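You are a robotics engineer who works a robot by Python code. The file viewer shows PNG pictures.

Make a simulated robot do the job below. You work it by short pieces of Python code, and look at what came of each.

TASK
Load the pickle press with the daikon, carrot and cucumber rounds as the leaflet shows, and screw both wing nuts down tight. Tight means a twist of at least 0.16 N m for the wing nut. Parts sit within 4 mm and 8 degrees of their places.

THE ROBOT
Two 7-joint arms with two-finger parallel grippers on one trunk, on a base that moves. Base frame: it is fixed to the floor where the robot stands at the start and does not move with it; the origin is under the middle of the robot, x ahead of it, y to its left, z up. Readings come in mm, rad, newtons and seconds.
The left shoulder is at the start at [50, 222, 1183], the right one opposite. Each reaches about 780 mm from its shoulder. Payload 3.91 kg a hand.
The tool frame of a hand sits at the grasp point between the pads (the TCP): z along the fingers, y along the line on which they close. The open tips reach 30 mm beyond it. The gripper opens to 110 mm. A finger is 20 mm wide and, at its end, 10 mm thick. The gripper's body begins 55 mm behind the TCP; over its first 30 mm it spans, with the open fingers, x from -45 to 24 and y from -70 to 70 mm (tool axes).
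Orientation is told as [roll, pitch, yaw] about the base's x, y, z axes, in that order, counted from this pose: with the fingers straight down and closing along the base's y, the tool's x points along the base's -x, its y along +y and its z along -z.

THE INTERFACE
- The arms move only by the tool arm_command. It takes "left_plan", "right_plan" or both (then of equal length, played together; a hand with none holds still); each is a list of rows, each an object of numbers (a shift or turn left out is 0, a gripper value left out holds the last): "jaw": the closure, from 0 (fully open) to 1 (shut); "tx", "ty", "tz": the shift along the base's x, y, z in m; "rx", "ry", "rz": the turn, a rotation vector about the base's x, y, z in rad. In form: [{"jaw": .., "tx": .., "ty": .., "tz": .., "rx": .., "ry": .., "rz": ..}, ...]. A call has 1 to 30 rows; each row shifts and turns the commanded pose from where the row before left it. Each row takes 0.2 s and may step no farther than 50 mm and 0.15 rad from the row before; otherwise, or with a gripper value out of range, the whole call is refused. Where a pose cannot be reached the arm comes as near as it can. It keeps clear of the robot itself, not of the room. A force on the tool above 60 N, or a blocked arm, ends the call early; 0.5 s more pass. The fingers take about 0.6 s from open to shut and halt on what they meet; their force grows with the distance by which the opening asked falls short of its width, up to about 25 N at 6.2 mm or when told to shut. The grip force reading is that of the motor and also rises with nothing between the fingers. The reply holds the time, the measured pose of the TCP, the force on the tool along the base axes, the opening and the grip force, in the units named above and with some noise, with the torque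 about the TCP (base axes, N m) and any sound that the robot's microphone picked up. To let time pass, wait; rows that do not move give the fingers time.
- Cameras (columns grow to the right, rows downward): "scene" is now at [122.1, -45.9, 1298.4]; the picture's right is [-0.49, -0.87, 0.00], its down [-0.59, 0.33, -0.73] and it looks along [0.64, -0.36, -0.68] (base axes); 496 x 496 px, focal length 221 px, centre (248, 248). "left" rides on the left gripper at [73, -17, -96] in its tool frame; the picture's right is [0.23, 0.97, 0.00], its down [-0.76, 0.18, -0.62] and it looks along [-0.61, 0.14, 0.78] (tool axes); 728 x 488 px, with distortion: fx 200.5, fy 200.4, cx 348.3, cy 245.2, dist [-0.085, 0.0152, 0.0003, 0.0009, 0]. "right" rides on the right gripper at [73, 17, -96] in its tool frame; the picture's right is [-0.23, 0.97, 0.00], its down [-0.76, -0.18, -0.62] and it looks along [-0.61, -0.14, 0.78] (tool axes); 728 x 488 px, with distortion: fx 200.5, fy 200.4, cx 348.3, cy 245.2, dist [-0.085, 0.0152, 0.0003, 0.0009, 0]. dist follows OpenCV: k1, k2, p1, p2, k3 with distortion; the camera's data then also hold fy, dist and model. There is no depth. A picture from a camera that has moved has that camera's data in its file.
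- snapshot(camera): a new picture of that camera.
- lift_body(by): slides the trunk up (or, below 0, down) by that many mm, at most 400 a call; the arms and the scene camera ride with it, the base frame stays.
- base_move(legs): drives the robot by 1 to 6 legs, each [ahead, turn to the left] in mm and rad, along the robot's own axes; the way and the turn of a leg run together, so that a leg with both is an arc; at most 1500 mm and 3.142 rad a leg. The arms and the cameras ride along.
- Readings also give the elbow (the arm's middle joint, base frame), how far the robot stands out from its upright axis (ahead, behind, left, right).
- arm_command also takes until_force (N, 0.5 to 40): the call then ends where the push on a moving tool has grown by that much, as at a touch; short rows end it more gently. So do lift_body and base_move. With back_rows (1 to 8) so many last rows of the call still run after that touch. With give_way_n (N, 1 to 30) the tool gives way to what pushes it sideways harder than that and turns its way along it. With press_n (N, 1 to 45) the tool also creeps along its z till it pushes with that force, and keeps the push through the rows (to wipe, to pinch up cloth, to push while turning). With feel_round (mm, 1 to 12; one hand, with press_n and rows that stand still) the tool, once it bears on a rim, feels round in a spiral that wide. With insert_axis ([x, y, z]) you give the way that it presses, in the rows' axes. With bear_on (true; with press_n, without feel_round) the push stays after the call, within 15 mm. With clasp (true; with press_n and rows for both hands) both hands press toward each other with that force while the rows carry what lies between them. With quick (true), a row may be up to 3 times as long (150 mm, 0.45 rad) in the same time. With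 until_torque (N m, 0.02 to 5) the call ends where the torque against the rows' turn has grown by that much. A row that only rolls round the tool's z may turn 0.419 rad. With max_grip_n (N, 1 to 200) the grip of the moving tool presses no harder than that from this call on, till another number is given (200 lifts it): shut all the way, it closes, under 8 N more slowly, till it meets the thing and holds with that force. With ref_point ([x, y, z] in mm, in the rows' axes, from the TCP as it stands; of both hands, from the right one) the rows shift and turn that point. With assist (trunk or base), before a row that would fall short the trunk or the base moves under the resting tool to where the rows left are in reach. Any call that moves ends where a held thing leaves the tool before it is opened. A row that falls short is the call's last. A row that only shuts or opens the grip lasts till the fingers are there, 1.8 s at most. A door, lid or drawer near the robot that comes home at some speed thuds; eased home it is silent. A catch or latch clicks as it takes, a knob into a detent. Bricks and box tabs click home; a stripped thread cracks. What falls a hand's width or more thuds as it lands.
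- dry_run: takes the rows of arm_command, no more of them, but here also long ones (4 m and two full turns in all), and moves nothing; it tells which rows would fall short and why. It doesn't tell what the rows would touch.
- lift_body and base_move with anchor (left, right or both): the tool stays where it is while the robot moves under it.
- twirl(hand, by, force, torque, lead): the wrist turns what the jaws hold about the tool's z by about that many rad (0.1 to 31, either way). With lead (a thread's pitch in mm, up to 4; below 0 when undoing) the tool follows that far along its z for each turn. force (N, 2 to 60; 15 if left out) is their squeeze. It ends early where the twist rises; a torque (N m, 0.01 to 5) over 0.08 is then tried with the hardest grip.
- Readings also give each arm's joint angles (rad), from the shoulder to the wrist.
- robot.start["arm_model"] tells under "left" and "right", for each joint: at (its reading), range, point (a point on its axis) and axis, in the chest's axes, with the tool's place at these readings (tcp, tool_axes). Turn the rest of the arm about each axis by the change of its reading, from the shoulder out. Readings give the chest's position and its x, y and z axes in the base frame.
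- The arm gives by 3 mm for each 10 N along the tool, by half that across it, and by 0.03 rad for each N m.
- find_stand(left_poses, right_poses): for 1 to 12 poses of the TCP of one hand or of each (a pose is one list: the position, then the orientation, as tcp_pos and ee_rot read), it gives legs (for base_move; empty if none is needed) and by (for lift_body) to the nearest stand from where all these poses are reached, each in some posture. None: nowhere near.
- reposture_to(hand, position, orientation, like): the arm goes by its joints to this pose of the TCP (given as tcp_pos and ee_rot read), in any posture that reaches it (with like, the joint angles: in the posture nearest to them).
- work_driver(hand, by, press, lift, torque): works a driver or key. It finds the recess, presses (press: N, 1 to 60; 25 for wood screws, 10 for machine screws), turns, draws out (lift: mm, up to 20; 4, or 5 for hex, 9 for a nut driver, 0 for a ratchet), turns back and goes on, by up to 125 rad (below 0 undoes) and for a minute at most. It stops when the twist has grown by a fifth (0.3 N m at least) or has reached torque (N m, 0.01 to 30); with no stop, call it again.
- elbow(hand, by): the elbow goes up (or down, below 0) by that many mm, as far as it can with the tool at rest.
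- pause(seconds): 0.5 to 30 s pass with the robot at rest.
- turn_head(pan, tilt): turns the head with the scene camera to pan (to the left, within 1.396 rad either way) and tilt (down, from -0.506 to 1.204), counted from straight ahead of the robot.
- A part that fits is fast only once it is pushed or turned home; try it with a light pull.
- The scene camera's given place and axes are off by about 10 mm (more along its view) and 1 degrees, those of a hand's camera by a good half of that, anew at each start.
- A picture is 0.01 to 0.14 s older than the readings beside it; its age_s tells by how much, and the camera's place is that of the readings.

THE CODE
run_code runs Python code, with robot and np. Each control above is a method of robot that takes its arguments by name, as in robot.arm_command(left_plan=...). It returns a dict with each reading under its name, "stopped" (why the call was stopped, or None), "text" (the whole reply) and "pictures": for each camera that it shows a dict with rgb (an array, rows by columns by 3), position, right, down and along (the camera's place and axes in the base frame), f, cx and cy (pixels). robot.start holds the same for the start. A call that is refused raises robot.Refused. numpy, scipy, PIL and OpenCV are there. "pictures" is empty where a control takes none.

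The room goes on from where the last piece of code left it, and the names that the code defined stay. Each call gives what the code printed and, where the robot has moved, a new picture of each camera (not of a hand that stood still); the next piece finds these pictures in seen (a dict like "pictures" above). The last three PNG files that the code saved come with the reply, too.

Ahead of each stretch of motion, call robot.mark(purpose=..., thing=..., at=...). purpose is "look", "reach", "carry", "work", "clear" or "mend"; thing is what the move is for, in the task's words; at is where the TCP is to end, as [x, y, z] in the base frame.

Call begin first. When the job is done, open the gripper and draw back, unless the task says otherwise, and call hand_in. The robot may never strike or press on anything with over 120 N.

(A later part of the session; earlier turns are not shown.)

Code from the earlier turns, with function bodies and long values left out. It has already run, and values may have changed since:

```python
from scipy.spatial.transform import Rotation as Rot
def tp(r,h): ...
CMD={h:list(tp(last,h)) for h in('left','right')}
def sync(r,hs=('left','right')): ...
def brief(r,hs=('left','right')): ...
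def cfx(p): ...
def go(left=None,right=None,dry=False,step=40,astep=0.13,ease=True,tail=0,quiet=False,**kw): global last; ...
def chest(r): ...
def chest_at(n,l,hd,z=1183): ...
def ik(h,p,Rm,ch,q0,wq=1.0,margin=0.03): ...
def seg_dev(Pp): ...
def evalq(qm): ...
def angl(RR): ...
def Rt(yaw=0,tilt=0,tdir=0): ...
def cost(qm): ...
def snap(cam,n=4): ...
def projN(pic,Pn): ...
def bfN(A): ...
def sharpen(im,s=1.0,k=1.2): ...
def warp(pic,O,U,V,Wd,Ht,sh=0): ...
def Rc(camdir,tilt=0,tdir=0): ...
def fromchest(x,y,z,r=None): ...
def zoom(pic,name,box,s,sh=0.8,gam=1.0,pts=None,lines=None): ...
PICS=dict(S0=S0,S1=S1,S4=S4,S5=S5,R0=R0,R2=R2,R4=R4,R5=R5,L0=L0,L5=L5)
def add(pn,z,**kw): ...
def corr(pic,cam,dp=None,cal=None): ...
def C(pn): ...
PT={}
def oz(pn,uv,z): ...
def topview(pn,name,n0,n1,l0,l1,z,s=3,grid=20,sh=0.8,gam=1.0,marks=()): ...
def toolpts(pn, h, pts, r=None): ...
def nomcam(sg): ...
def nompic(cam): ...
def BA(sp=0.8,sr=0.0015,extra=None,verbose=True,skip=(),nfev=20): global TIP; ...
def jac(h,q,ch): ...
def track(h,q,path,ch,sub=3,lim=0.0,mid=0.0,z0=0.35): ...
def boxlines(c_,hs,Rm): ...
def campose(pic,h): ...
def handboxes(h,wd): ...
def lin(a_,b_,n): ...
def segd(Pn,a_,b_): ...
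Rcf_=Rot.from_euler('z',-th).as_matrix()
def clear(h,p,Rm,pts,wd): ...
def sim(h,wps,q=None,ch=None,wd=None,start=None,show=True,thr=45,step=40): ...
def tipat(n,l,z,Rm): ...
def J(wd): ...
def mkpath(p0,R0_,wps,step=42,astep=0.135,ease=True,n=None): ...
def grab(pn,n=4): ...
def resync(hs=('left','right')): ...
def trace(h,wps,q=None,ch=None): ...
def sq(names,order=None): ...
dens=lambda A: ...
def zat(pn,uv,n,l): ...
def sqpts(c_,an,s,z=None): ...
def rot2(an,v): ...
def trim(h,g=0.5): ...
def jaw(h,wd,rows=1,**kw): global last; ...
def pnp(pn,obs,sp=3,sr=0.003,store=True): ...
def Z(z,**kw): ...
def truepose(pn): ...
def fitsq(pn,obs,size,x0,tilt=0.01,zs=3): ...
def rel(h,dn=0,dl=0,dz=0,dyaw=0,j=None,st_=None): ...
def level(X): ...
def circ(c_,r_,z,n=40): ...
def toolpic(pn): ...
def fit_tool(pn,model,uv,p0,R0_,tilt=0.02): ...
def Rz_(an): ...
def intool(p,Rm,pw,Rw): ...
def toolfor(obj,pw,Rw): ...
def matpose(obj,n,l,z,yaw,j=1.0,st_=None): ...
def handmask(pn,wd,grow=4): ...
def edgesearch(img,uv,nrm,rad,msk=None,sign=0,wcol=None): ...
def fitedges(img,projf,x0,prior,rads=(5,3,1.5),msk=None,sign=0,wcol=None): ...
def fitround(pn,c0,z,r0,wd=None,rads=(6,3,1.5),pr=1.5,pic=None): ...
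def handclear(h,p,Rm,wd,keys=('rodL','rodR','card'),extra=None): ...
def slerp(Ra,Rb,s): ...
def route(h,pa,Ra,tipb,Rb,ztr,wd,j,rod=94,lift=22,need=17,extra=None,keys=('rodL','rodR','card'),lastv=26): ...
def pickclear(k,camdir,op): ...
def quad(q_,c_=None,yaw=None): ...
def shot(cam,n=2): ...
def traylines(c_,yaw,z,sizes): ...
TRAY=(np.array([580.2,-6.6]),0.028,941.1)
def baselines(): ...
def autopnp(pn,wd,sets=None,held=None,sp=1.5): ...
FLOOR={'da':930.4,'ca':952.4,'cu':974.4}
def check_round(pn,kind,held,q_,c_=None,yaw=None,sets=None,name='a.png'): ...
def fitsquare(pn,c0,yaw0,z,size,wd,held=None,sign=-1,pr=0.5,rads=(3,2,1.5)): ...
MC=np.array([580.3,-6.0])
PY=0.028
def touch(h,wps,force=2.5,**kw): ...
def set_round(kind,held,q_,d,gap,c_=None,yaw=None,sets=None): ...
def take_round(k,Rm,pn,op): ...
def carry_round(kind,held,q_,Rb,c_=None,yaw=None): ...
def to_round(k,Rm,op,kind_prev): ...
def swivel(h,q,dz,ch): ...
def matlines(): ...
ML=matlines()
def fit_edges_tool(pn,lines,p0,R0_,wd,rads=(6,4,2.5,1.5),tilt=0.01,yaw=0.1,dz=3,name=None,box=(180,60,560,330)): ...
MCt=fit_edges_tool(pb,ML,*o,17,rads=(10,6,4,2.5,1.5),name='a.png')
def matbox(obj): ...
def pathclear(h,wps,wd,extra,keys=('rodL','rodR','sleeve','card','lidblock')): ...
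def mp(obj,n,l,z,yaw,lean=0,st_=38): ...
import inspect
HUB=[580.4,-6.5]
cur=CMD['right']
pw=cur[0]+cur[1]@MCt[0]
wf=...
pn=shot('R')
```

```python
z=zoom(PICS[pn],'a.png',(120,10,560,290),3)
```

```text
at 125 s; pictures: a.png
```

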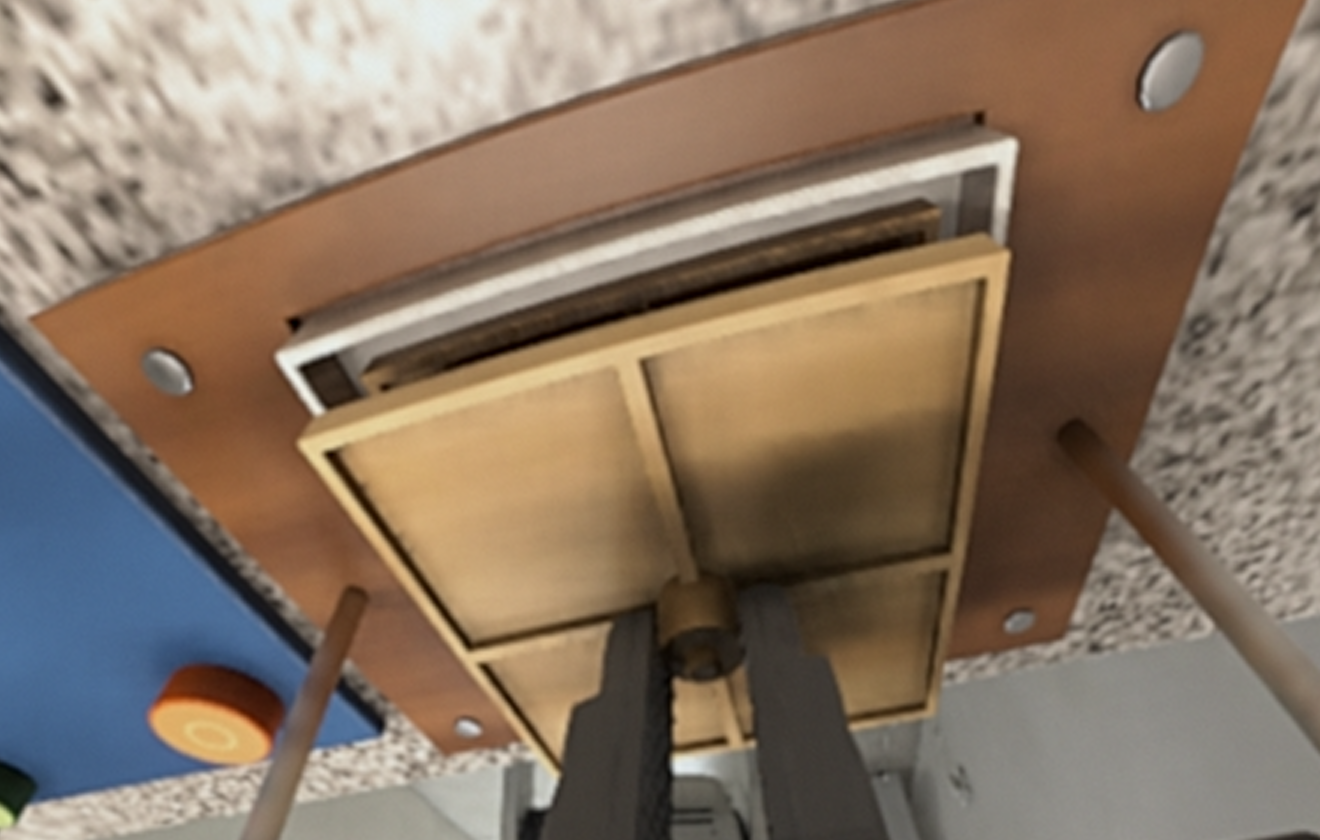

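```python
pnp(pn,Z(z,sBL=(168,372),sBR=(1171,71),sFL=(467,728),sFR=(1019,621),TBL=(275,356),TBR=(1019,138),bBL=(30,319),bFR=(1067,637),bFL=(443,755)))
MC2=fit_edges_tool(pn,ML,*MCt,16.6,name='b.png',box=(200,70,480,280))
p,Rm=truepose(pn)
for o in (MCt,MC2):
    print('mat at',cfx(p+Rm@o[0]).round(2),Rot.from_matrix(Rcf_@Rm@o[1]).as_rotvec().round(3))
print(cfx(CMD['right'][0]),cfx(p))
```

```text
R56 dp [ 1.66 -0.68 -0.17] [ 0.    0.19 -0.21] res {'sBL': 0.8, 'sBR': 1.7, 'sFL': 0.7, 'sFR': 0.3, 'TBL': 2.8, 'TBR': 3.3, 'bBL': 0.1, 'bFR': 1.7, 'bFL': 1.3}
edge fit d [0.18 0.04 0.08] [-0.14  0.01  0.  ] 123 / 200 in tool [ 5.02 -0.06 34.17]
mat at [580.34  -5.67 965.06] [-0.    0.    0.02]
mat at [580.52  -5.63 965.14] [-0.    0.    0.02]
[ 584.     -6.23 1000.45] [584.08  -5.37 999.5 ]
at 125 s; pictures: b.png
```

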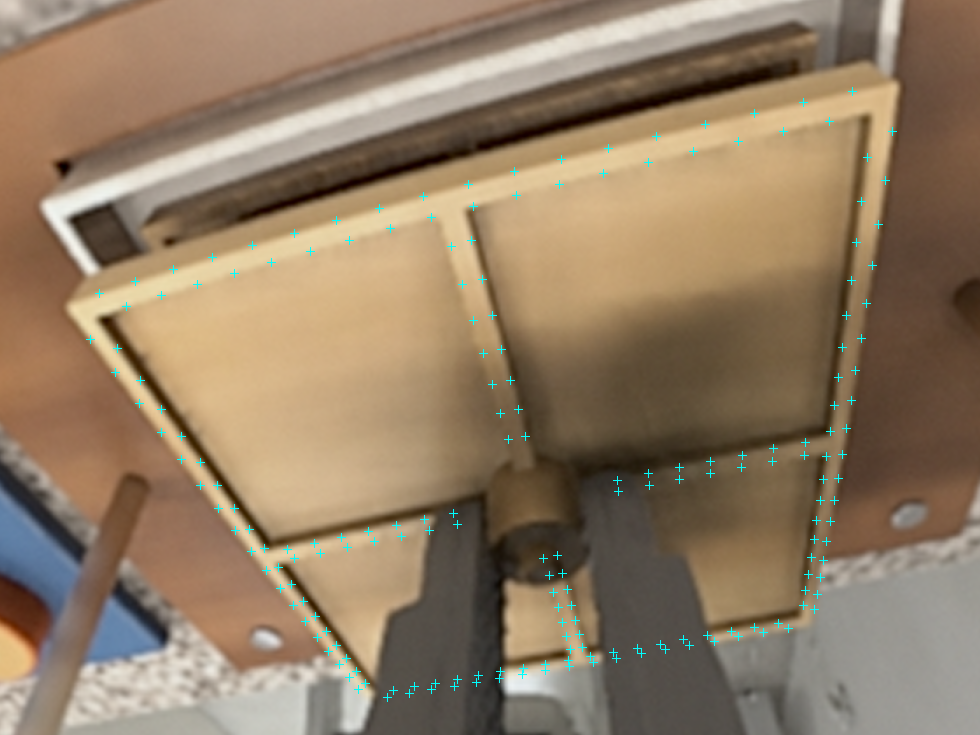

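```python
Ls=[sqpts(np.r_[TRAY[0],TRAY[2]],TRAY[1],135.6),sqpts(np.r_[TRAY[0],TRAY[2]],TRAY[1],129.6),sqpts(np.r_[MC,FLOOR['da']+3.4],PY,116.6)]
zoom(PICS[pn],'a.png',(190,30,490,180),4.5,lines=[projN(C(pn),bfN(dens(L))) for L in Ls],pts=list(projN(C(pn),bfN(np.array([PT['TBL'],PT['TBR']])))))
print(TRAY,oz(pn,z(275,356),941.1),oz(pn,z(1019,138),941.1),oz(pn,z(362,374),933.8),oz(pn,z(942,207),933.8),oz(pn,z(645,305),933.8))
```

```text
(array([580.2,  -6.6]), 0.028, 941.1) [644.8  63.  941.1] [648.5 -72.5 941.1] [635.1  52.7 933.8] [638.9 -63.5 933.8] [633.5  -7.1 933.8]
at 125 s; pictures: a.png
```

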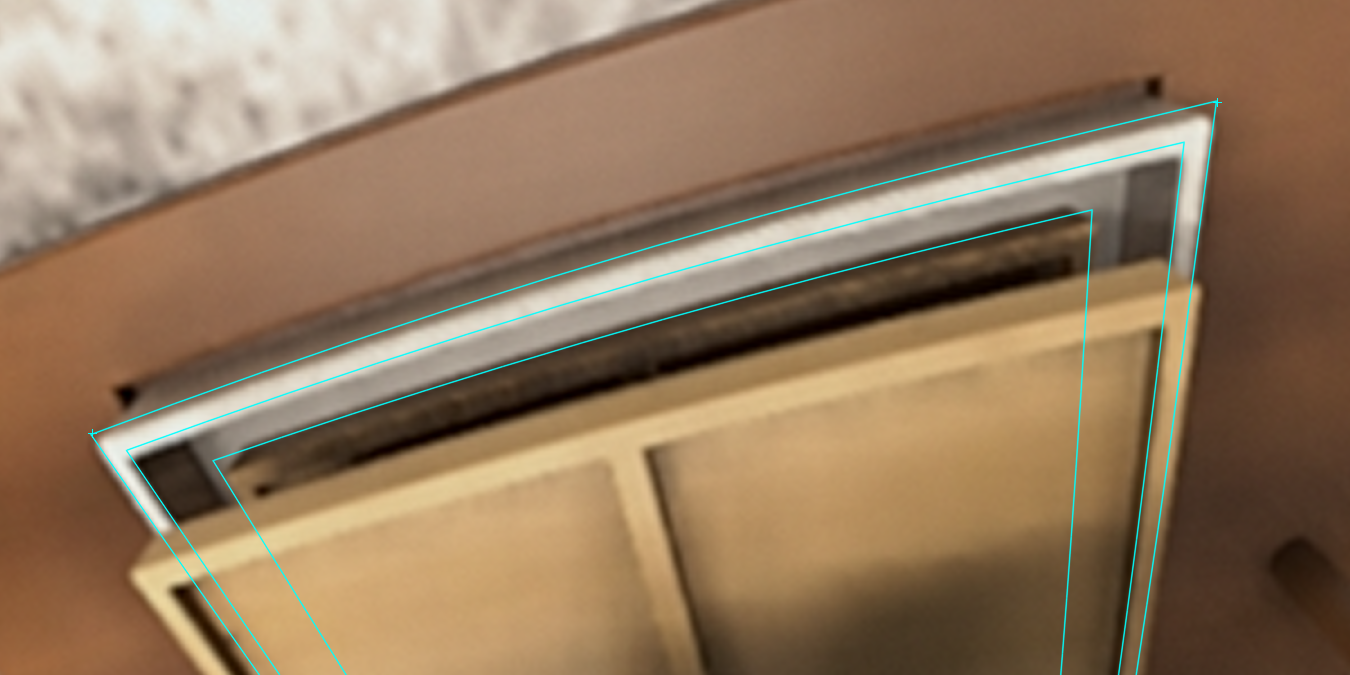

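```python
z0=CMD['right'][0][2]
r=touch('right',[rel('right',-0.9,-0.9,-3,0.004,None,4),rel('right',-0.9,-0.9,-12,0.004,None,4)],2.5)
print('sank',z0-CMD['right'][0][2],r['right_force'],r['stopped']);brief(r,['right'])
pn=shot('R');z=zoom(PICS[pn],'a.png',(120,10,560,290),3)
```

```text
sank 6.589446927229574 [0.4, -0.1, 0.6] stopped in row 4 (right hand): the force on the tool changed by as much as was asked; the commanded pose now lies on the row's line, as far along as the tool got
right cf [583.7  -6.7 993.4] rpy [0.003, -0.246, 3.175] F [0.4, -0.1, 0.6] T [0.06, 0.01, 0.0] w 16.6 gf 24.8 q [1.717, 0.002, -1.808, 1.171, -1.162, 1.583, 0.82] elb [ 430. -210. 1218.]
t 126.1 chestz 1179.6 stopped stopped in row 4 (right hand): the force on the tool changed by as much as was asked; the commanded pose now lies on the row's line, as far along as the tool got ["right joints allow a turn about the tool's z of: [2.443, -3.84]", 'stops so far: 1', "stopped in row 4 (right hand): the force on the tool changed by as much as was asked; the commanded pose now lies on the row's line, as far along as the tool got"]
at 126 s; pictures: scene, right, a.png
```

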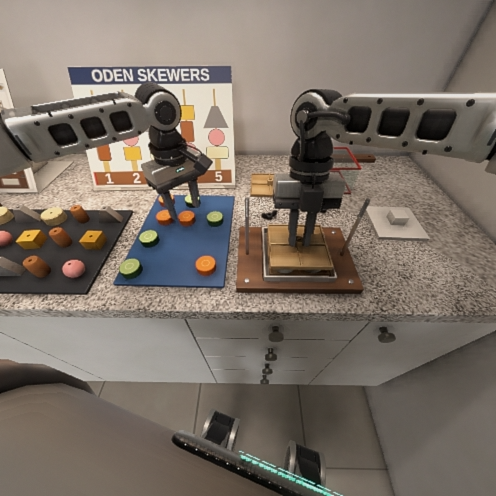

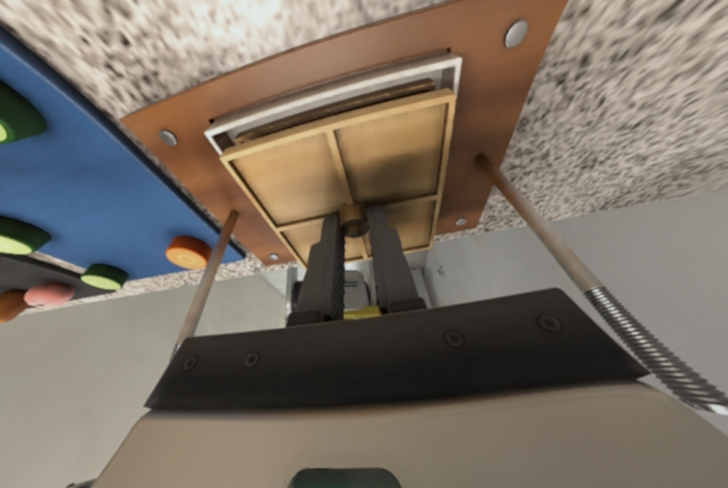

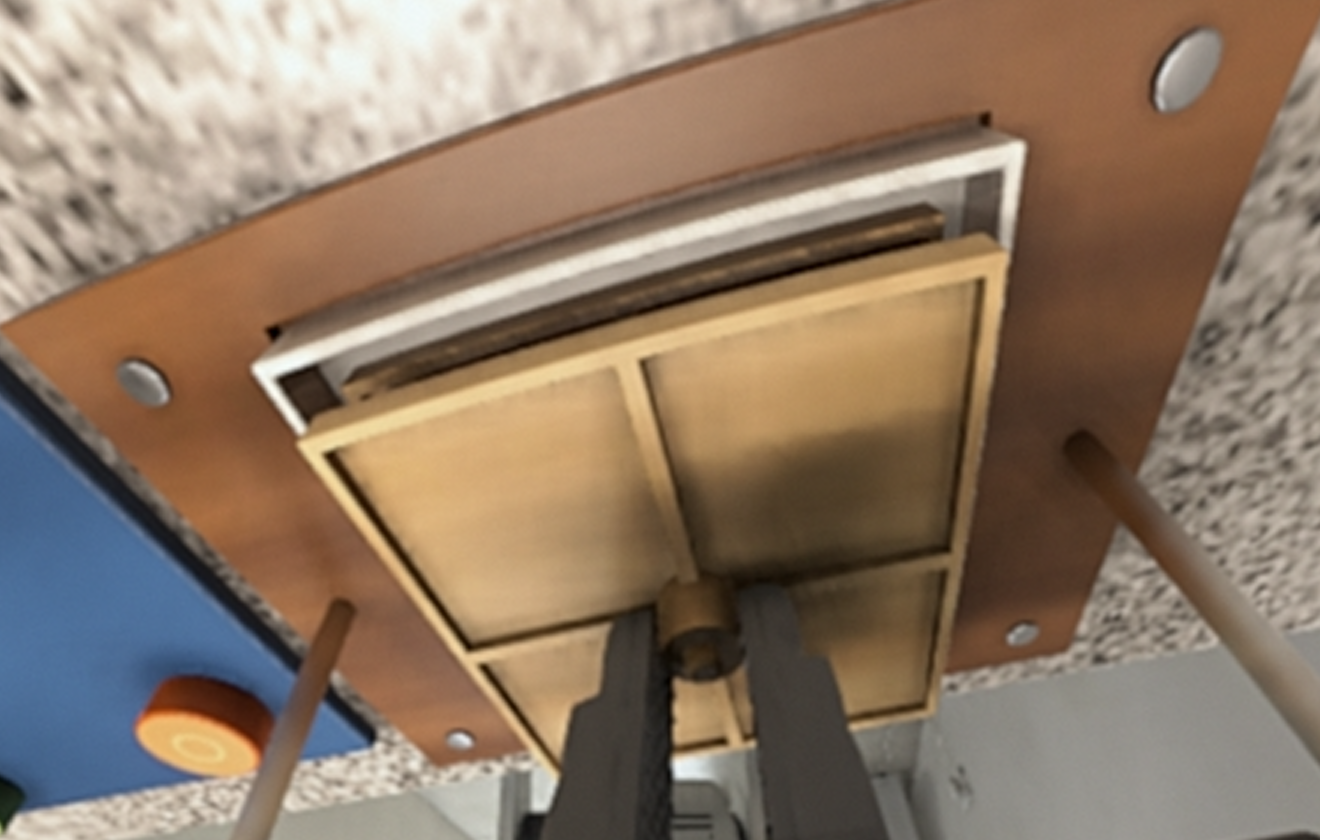

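```python
pnp(pn,Z(z,sBL=(144,383),sBR=(1187,70),sFL=(460,739),sFR=(1022,633),bBL=(1,327),bFR=(1072,651),bFL=(436,767)))
p,Rm=truepose(pn)
print('mat at',cfx(p+Rm@MC2[0]).round(2),Rot.from_matrix(Rcf_@Rm@MC2[1]).as_rotvec().round(3))
print('tray corners',oz(pn,z(250,369),941.1),oz(pn,z(1026,141),941.1))
print('mat2 corners',[oz(pn,z(*u),958.6) for u in [(297,443),(1009,253),(934,714)]])
z2=zoom(PICS[pn],'a.png',(195,110,285,170),14,gam=0.7)
z3=zoom(PICS[pn],'b.png',(390,45,480,105),14,gam=0.7)
```

```text
R57 dp [-0.61  0.2  -1.04] [ 0.05  0.03 -0.23] res {'sBL': 0.0, 'sBR': 0.2, 'sFL': 0.6, 'sFR': 0.9, 'bBL': 0.6, 'bFR': 1.4, 'bFL': 1.2}
mat at [579.22  -7.37 958.89] [0.   0.   0.02]
tray corners [644.2  63.6 941.1] [647.9 -72.4 941.1]
mat2 corners [array([635.7,  52.4, 958.6]), array([638.4, -64.3, 958.6]), array([522.1, -66.7, 958.6])]
at 126 s; pictures: a.png, b.png
```

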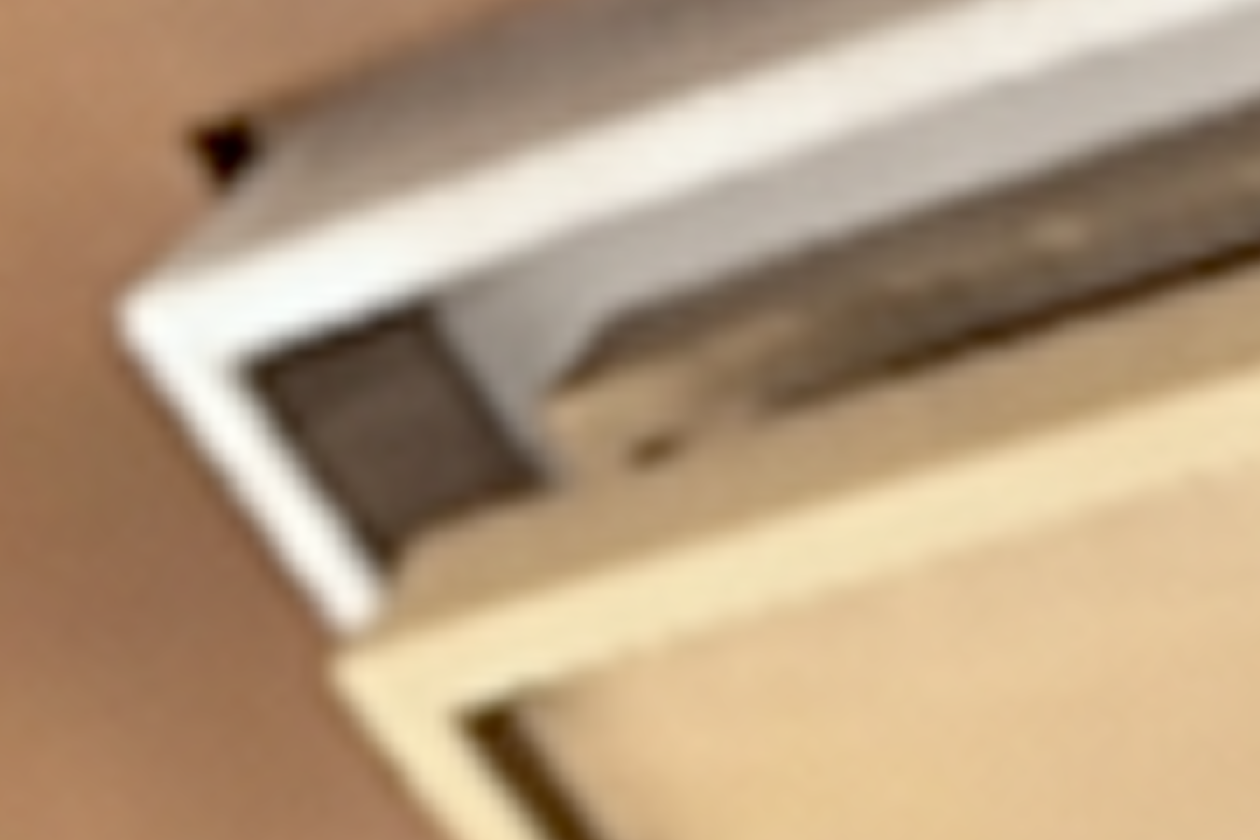

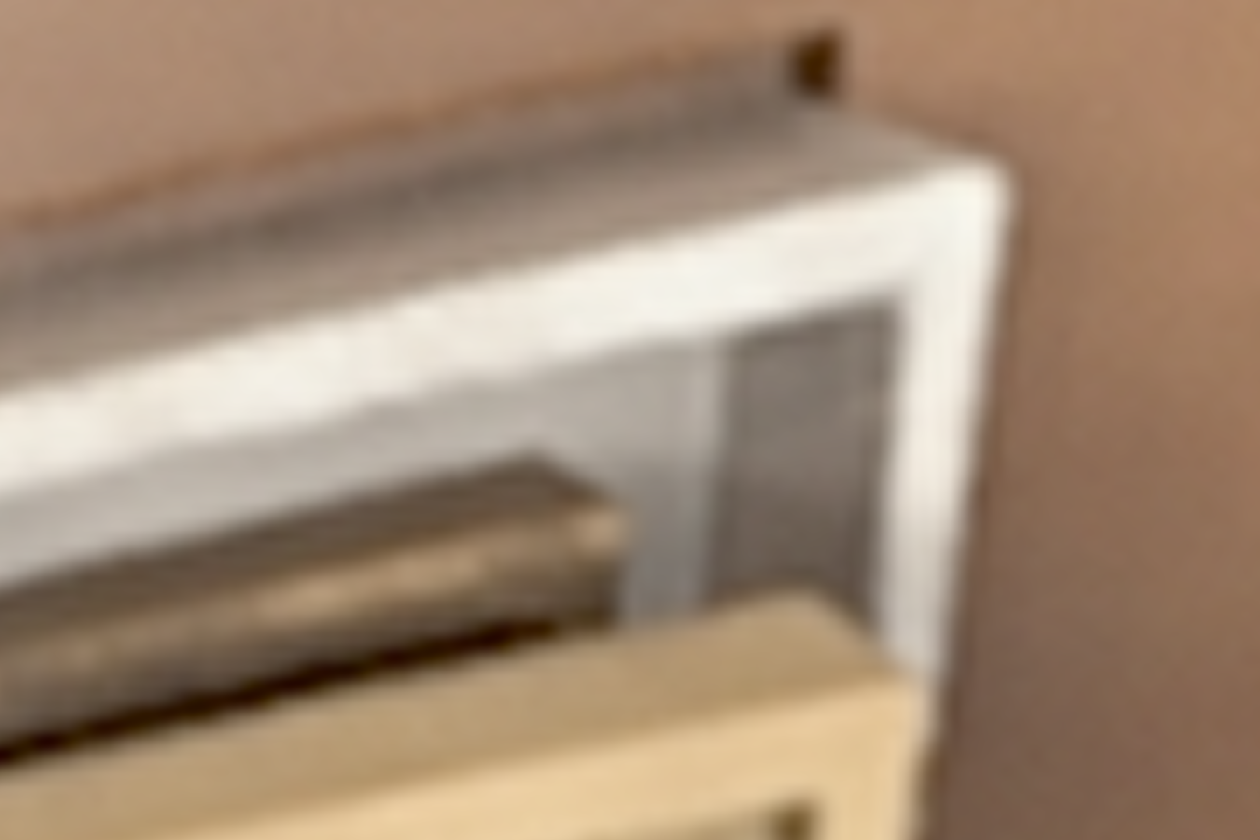

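```python
print('m1',oz(pn,z2(538,400),933.8),oz(pn,z3(632,506),933.8),' bottom',oz(pn,z2(603,318),926.4),oz(pn,z3(540,455),926.4))
print('m2',oz(pn,z2(325,660),958.9),oz(pn,z3(924,682),958.9),' bottom',oz(pn,z2(415,535),951.5),oz(pn,z3(808,590),951.5))
print('tray',oz(pn,z2(115,305),941.1),oz(pn,z3(1013,165),941.1),'inner',oz(pn,z2(238,365),941.1),oz(pn,z3(903,293),941.1))
print(C(pn)['position'],cfx(np.array(C(pn)['position'])))
```

```text
m1 [634.7  53.5 933.8] [638.2 -63.6 933.8]  bottom [634.9  52.7 926.4] [638.6 -62.5 926.4]
m2 [636.1  52.4 958.9] [638.8 -63.9 958.9]  bottom [636.9  51.  951.5] [639.7 -63.  951.5]
tray [644.8  63.2 941.1] [647.9 -72.6 941.1] inner [641.5  60.1 941.1] [645.  -69.5 941.1]
[ 605.11 -293.72 1057.83] [ 672.41  -16.96 1057.83]
at 126 s; pictures: none, as the robot has not moved
```

```python
z1=CMD['right'][0][2]
r=touch('right',[rel('right',-1.3,0.7,0.1,0.005,None,1.6),rel('right',-1.3,0.7,-5.5,0.005,None,3)],3)
print('sank',z1-CMD['right'][0][2],r['right_force'],bool(r['stopped']));print(cfx(tp(r,'right')[0]))
pn=shot('R');z=zoom(PICS[pn],'a.png',(120,10,560,290),3)
```

```text
sank 0.61569981897037 [0.8, 0.3, 1.0] True
[582.09  -6.05 993.7 ]
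at 127 s; pictures: scene, a.png
```

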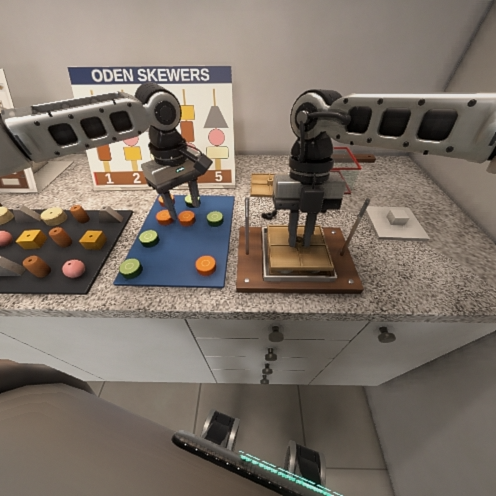

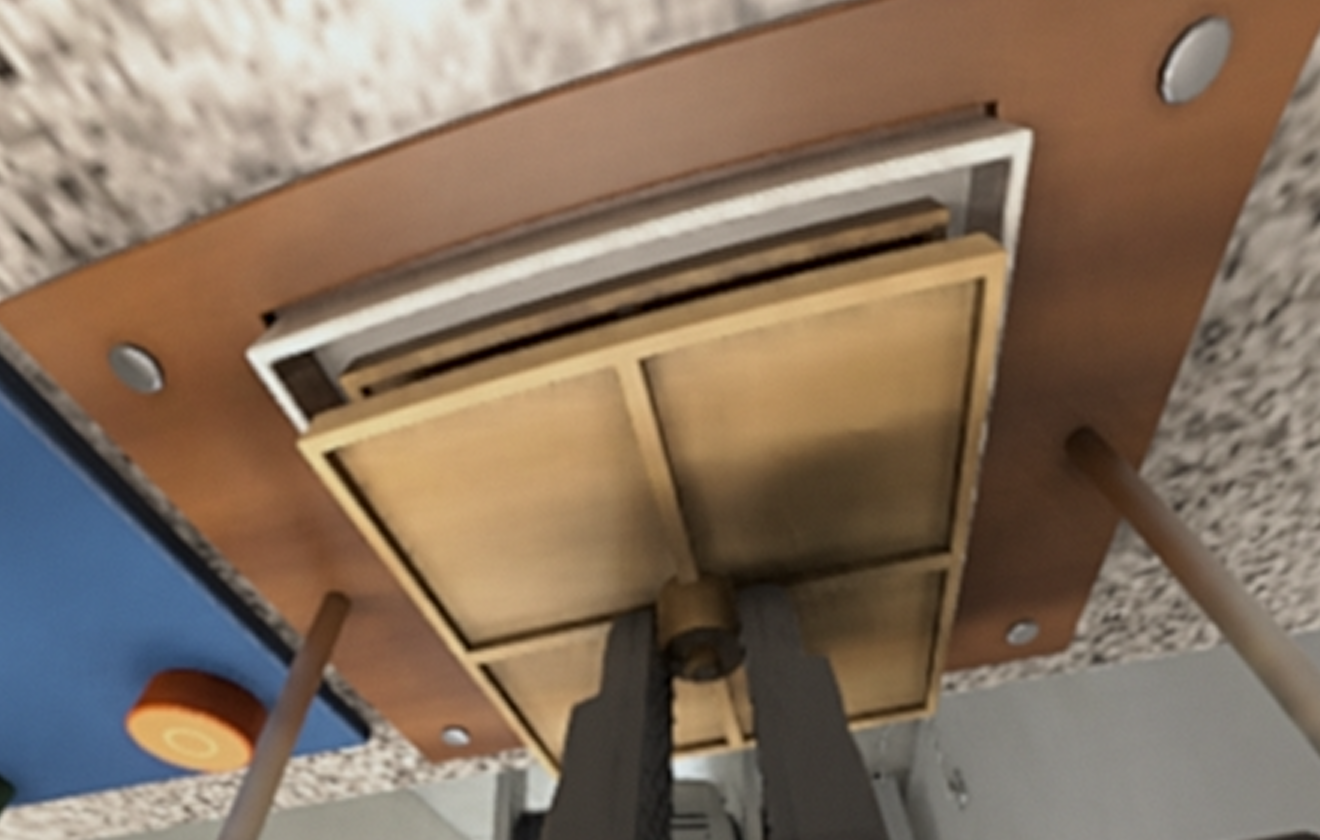

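```python
pnp(pn,Z(z,sBL=(136,368),sBR=(1195,59),sFL=(456,735),sFR=(1022,632),bFR=(1073,651),bFL=(430,762)))
p,Rm=truepose(pn)
print('mat at',cfx(p+Rm@MC2[0]).round(2),Rot.from_matrix(Rcf_@Rm@MC2[1]).as_rotvec().round(3))
z2=zoom(PICS[pn],'a.png',(195,110,285,170),14,gam=0.7)
z3=zoom(PICS[pn],'b.png',(390,45,480,105),14,gam=0.7)
ps=shot('S');zs=zoom(PICS[ps],'c.png',(235,195,375,295),9,gam=0.7)
```

```text
R58 dp [-0.75 -0.27  0.67] [ 0.12 -0.   -0.12] res {'sBL': 0.4, 'sBR': 0.1, 'sFL': 0.2, 'sFR': 0.6, 'bFR': 2.1, 'bFL': 1.2}
mat at [577.13  -7.32 958.89] [0.   0.   0.03]
at 127 s; pictures: a.png, b.png, c.png
```

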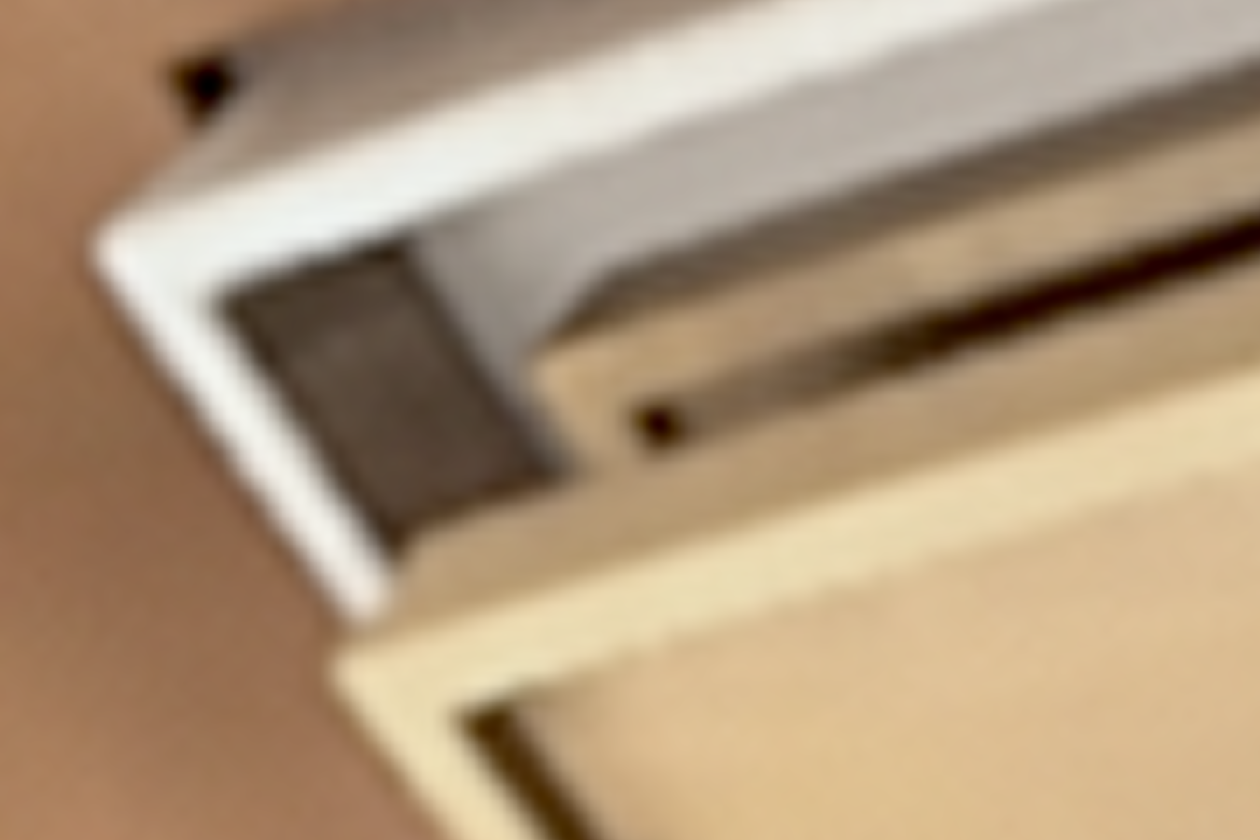

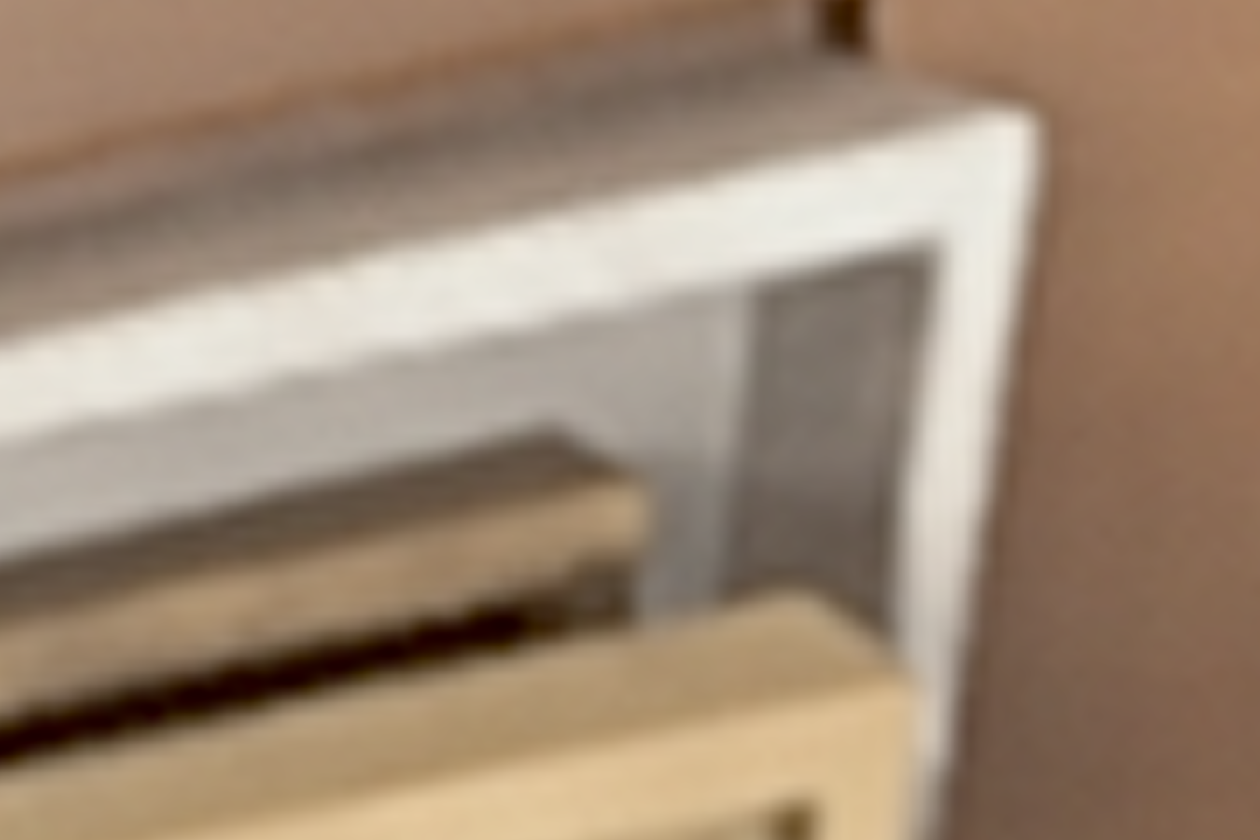

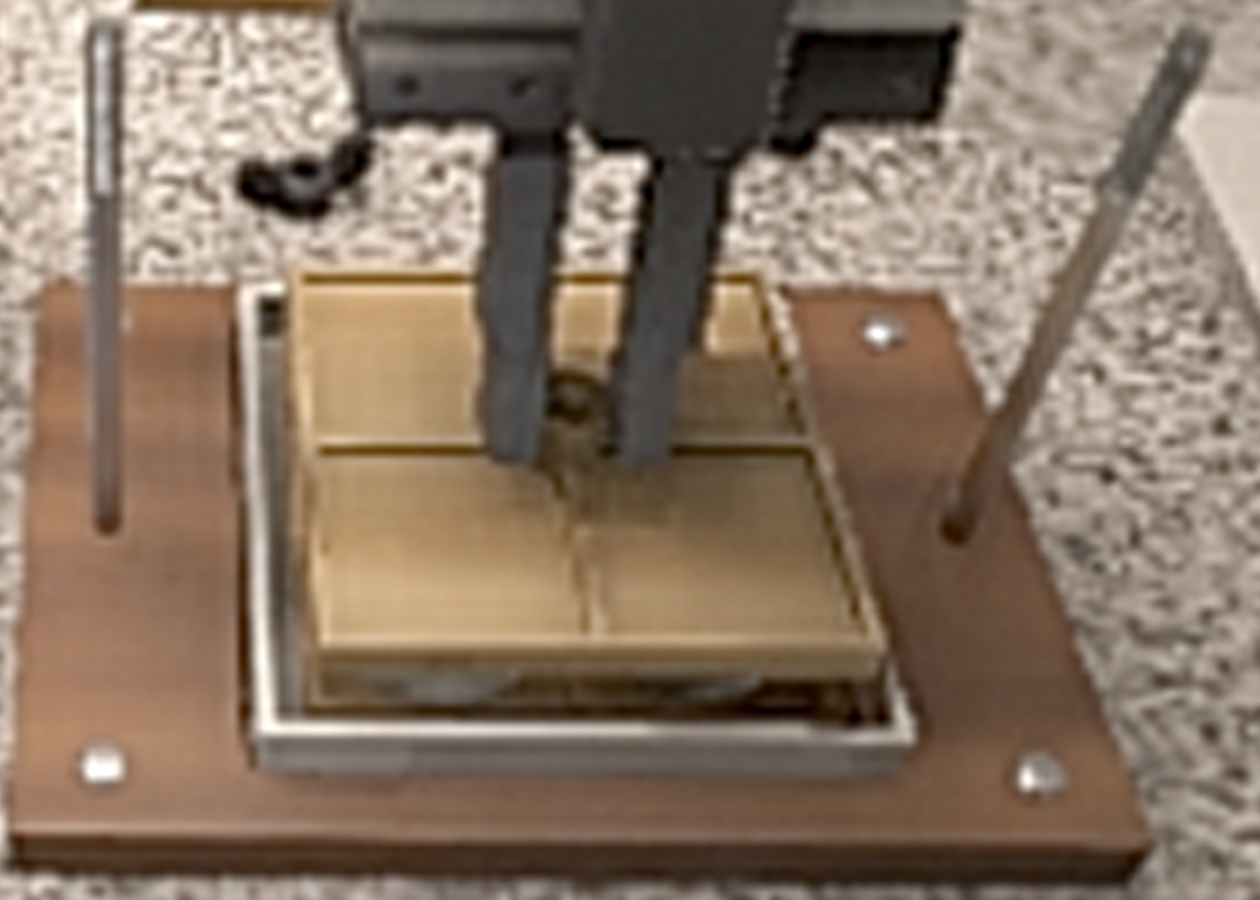

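```python
print('m1',oz(pn,z2(525,355),933.8),oz(pn,z3(652,483),933.8),' bottom',oz(pn,z2(603,265),926.4),oz(pn,z3(556,428),926.4))
print('m2',oz(pn,z2(325,660),958.9),oz(pn,z3(924,682),958.9),' bottom',oz(pn,z2(415,535),951.5),oz(pn,z3(808,590),951.5))
print('tray',oz(pn,z2(88,243),941.1),oz(pn,z3(1045,115),941.1),'inner',oz(pn,z2(212,302),941.1),oz(pn,z3(940,240),941.1))
print(robot.pause(seconds=0.5)['text'][:600]) if False else None
```

```text
m1 [633.8  53.6 933.8] [637.4 -63.6 933.8]  bottom [634.3  52.1 926.4] [637.9 -62.4 926.4]
m2 [633.4  53.1 958.9] [637.3 -63.3 958.9]  bottom [634.1  51.7 951.5] [638.2 -62.4 951.5]
tray [644.3  63.5 941.1] [647.7 -72.6 941.1] inner [641.1  60.3 941.1] [644.8 -69.7 941.1]
at 127 s; pictures: none, as the robot has not moved
```

```python
robot.mark(purpose='work',thing='second mat',at=[float(x) for x in CMD['right'][0]-[0,0,3]])
r=go(right=[rel('right',0,0,-1.2,0,None,2)],ease=False,tail=4)
print(r['text'][:900])
```

```text
right cf [582.1  -6.1 993.7] rpy [0.002, -0.246, 3.182] F [-0.2, 0.0, 2.1] T [0.01, 0.02, 0.01] w 16.6 gf 25.4 q [1.717, 0.005, -1.806, 1.182, -1.164, 1.581, 0.819] elb [ 428. -214. 1221.]
t 128.4 chestz 1179.6 stopped None ["right joints allow a turn about the tool's z of: [2.443, -3.84]", 'stops so far: 1']
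time_s: 128.4
left_tcp_pos: [728.2, -57.1, 976.8]
left_ee_rot: [0.001, -0.006, 0.388]
left_force: [0.4, -0.1, 0.0]
left_mean force: [-0.22, -0.06, 0.03]
left_ft_torque: [0.01, -0.01, 0.0]
left_grip_width: 52.3
left_finger_force: 0.0
left_joint angles: [1.48, 0.993, -1.482, 1.632, 1.517, -1.588, 1.719]
left_elbow: [638.6, 216.4, 1165.7]
right_tcp_pos: [527.4, -246.4, 993.7]
right_ee_rot: [0.002, -0.246, 2.755]
right_force: [-0.2, 0.0, 2.1]
right_mean force: [-0.06, -0.31, 2.56]
right_ft_torque: [0.01, 0.02, 0.01]
right_grip_width: 16.6
right_finger_force: 25.4
right_joint angles: [1.717, 0.005, -1.806, 1.182, -1.164, 1.581, 0.819]
right_elbow: [300.8, -371.6, 1220.9]
right joints allow a turn about the tool's z of: [2.443, -3.84]
trunk travel left (down, up): [-422.0, 61.0]
robot x, y, heading: [167.1, 8.5, -0.699]
stands out: [561.0, 293.0, 524.0, 293.0]
chest position: [168.1, 7.9, 1179
at 128 s; pictures: scene
```

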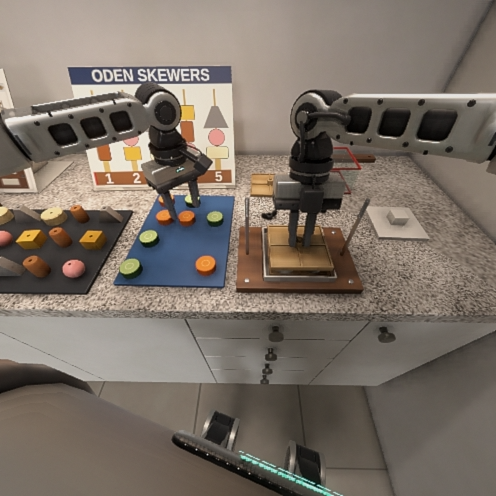

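```python
r=robot.arm_command(right_plan=[{'tx':0.0}]*3,press_n=8,feel_round=3,insert_axis=[0,0,-1]);last=r
print(r['text'][-700:]);sync(r,['right']);brief(r,['right'])
pn=shot('R');z=zoom(PICS[pn],'a.png',(120,10,560,290),3)
```

```text
_grip_width: 16.6
right_finger_force: 25.3
right_joint angles: [1.71, -0.03, -1.805, 1.131, -1.169, 1.606, 0.798]
right_elbow: [307.6, -360.0, 1215.9]
right joints allow a turn about the tool's z of: [2.443, -3.84]
the right tool went since the first touch: [5.7, 2.7, -0.2]
trunk travel left (down, up): [-422.0, 61.0]
robot x, y, heading: [167.2, 8.5, -0.697]
stands out: [564.0, 293.0, 524.0, 293.0]
chest position: [167.8, 7.8, 1179.5]
chest axes: [[0.7689, -0.6393, 0.0003], [0.6393, 0.7689, 0.0005], [-0.0006, -0.0002, 1.0]]
head pan, tilt: [0.3, 0.85]
stops so far: 1
stopped in row 3 (right hand): it sank and bears again, or is held from two sides; the commanded pose is now the measured one
right cf [585.6  -1.3 992.7] rpy [0.016, -0.253, 3.194] F [-3.8, -0.8, 0.6] T [0.0, 0.05, 0.0] w 16.6 gf 25.3 q [1.71, -0.03, -1.805, 1.131, -1.169, 1.606, 0.798] elb [ 429. -200. 1216.]
t 138.6 chestz 1179.5 stopped stopped in row 3 (right hand): it sank and bears again, or is held from two sides; the commanded pose is now the measured one ["right joints allow a turn about the tool's z of: [2.443, -3.84]", 'the right tool went since the first touch: [5.7, 2.7, -0.2]', 'stops so far: 1', 'stopped in row 3 (right hand): it sank and bears again, or is held from two sides; the commanded pose is now the measured one']
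at 139 s; pictures: scene, right, a.png
```

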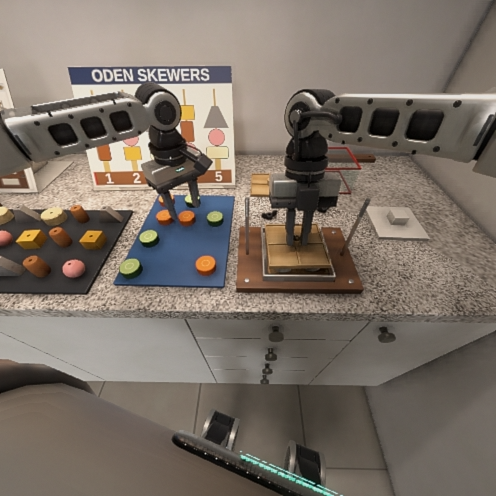

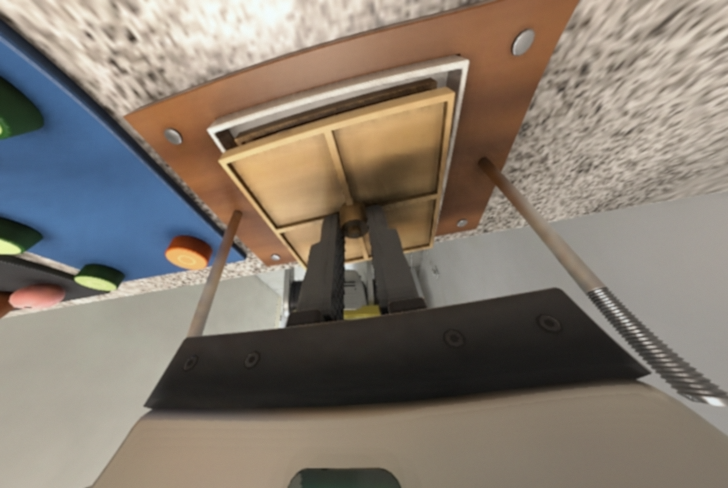

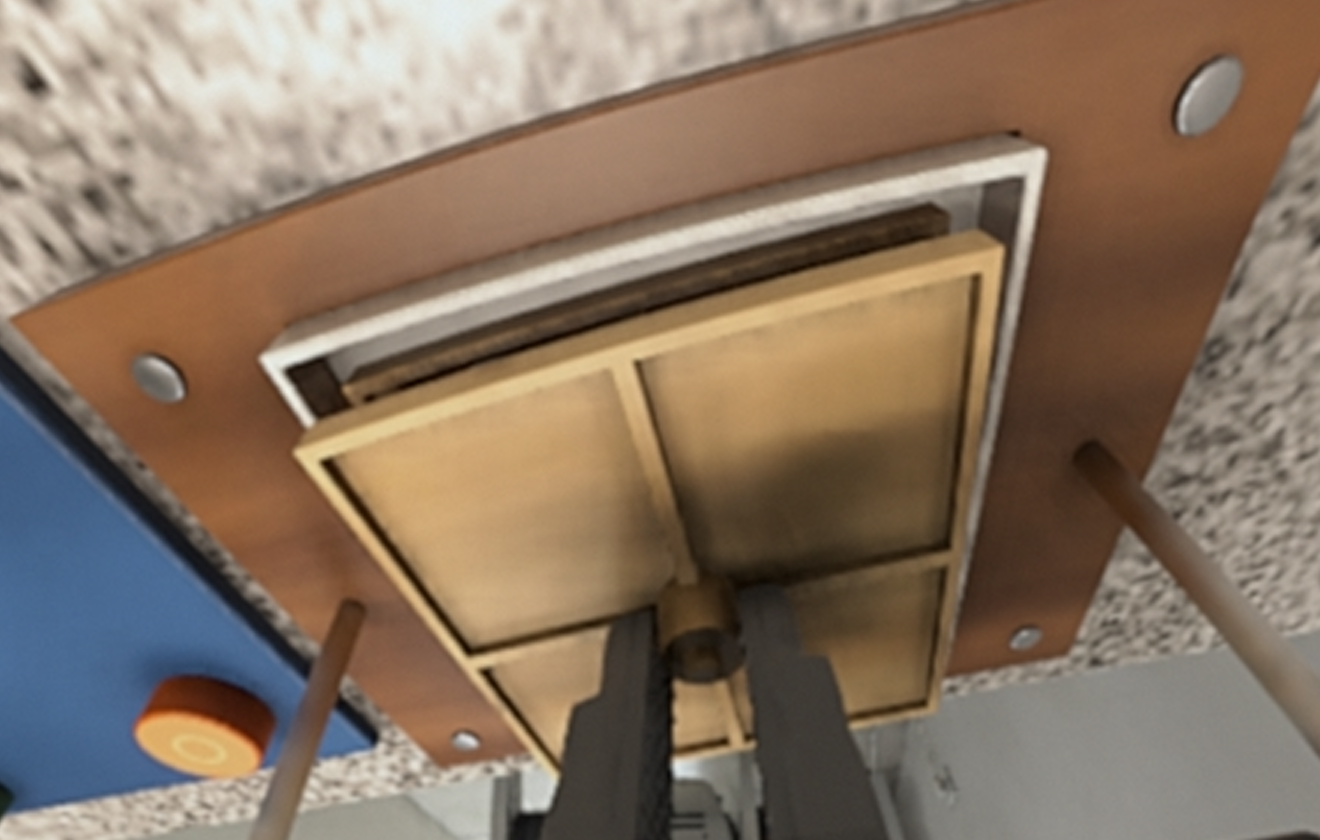

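```python
pnp(pn,Z(z,sBL=(159,378),sBR=(1208,96),sFL=(465,740),sFR=(1026,638),bBL=(10,319),bFR=(1074,655),bFL=(440,768)))
MC3=fit_edges_tool(pn,ML,*MC2,16.6,tilt=0.03)
p,Rm=truepose(pn)
print('mat at',cfx(p+Rm@MC3[0]).round(2),Rot.from_matrix(Rcf_@Rm@MC3[1]).as_rotvec().round(3))
tpic=toolpic(pn)
def tc(o,r_,h_): return projN(tpic,np.array([o[0]+o[1]@[r_*np.cos(a),r_*np.sin(a),h_] for a in np.linspace(0,2*np.pi,40)]))
zh=zoom(PICS[pn],'a.png',(325,190,385,245),18,gam=0.45,lines=[tc(MC3,9,-3.4),tc(MC3,9,14.6),tc(MC3,4,18.1)])
zh=zoom(PICS[pn],'b.png',(325,190,385,245),18,gam=0.45)
z2=zoom(PICS[pn],'c.png',(195,110,285,170),14,gam=0.7)
```

```text
R60 dp [ 0.17  0.43 -0.69] [ 0.03  0.03 -0.24] res {'sBL': 0.3, 'sBR': 0.1, 'sFL': 0.6, 'sFR': 0.5, 'bBL': 0.6, 'bFR': 2.0, 'bFL': 0.9}
edge fit d [-0.04  0.11  0.48] [0.81 0.1  0.74] 114 / 200 in tool [ 4.86 -0.16 33.71]
mat at [581.15  -2.99 958.93] [0.   0.01 0.06]
at 139 s; pictures: a.png, b.png, c.png
```

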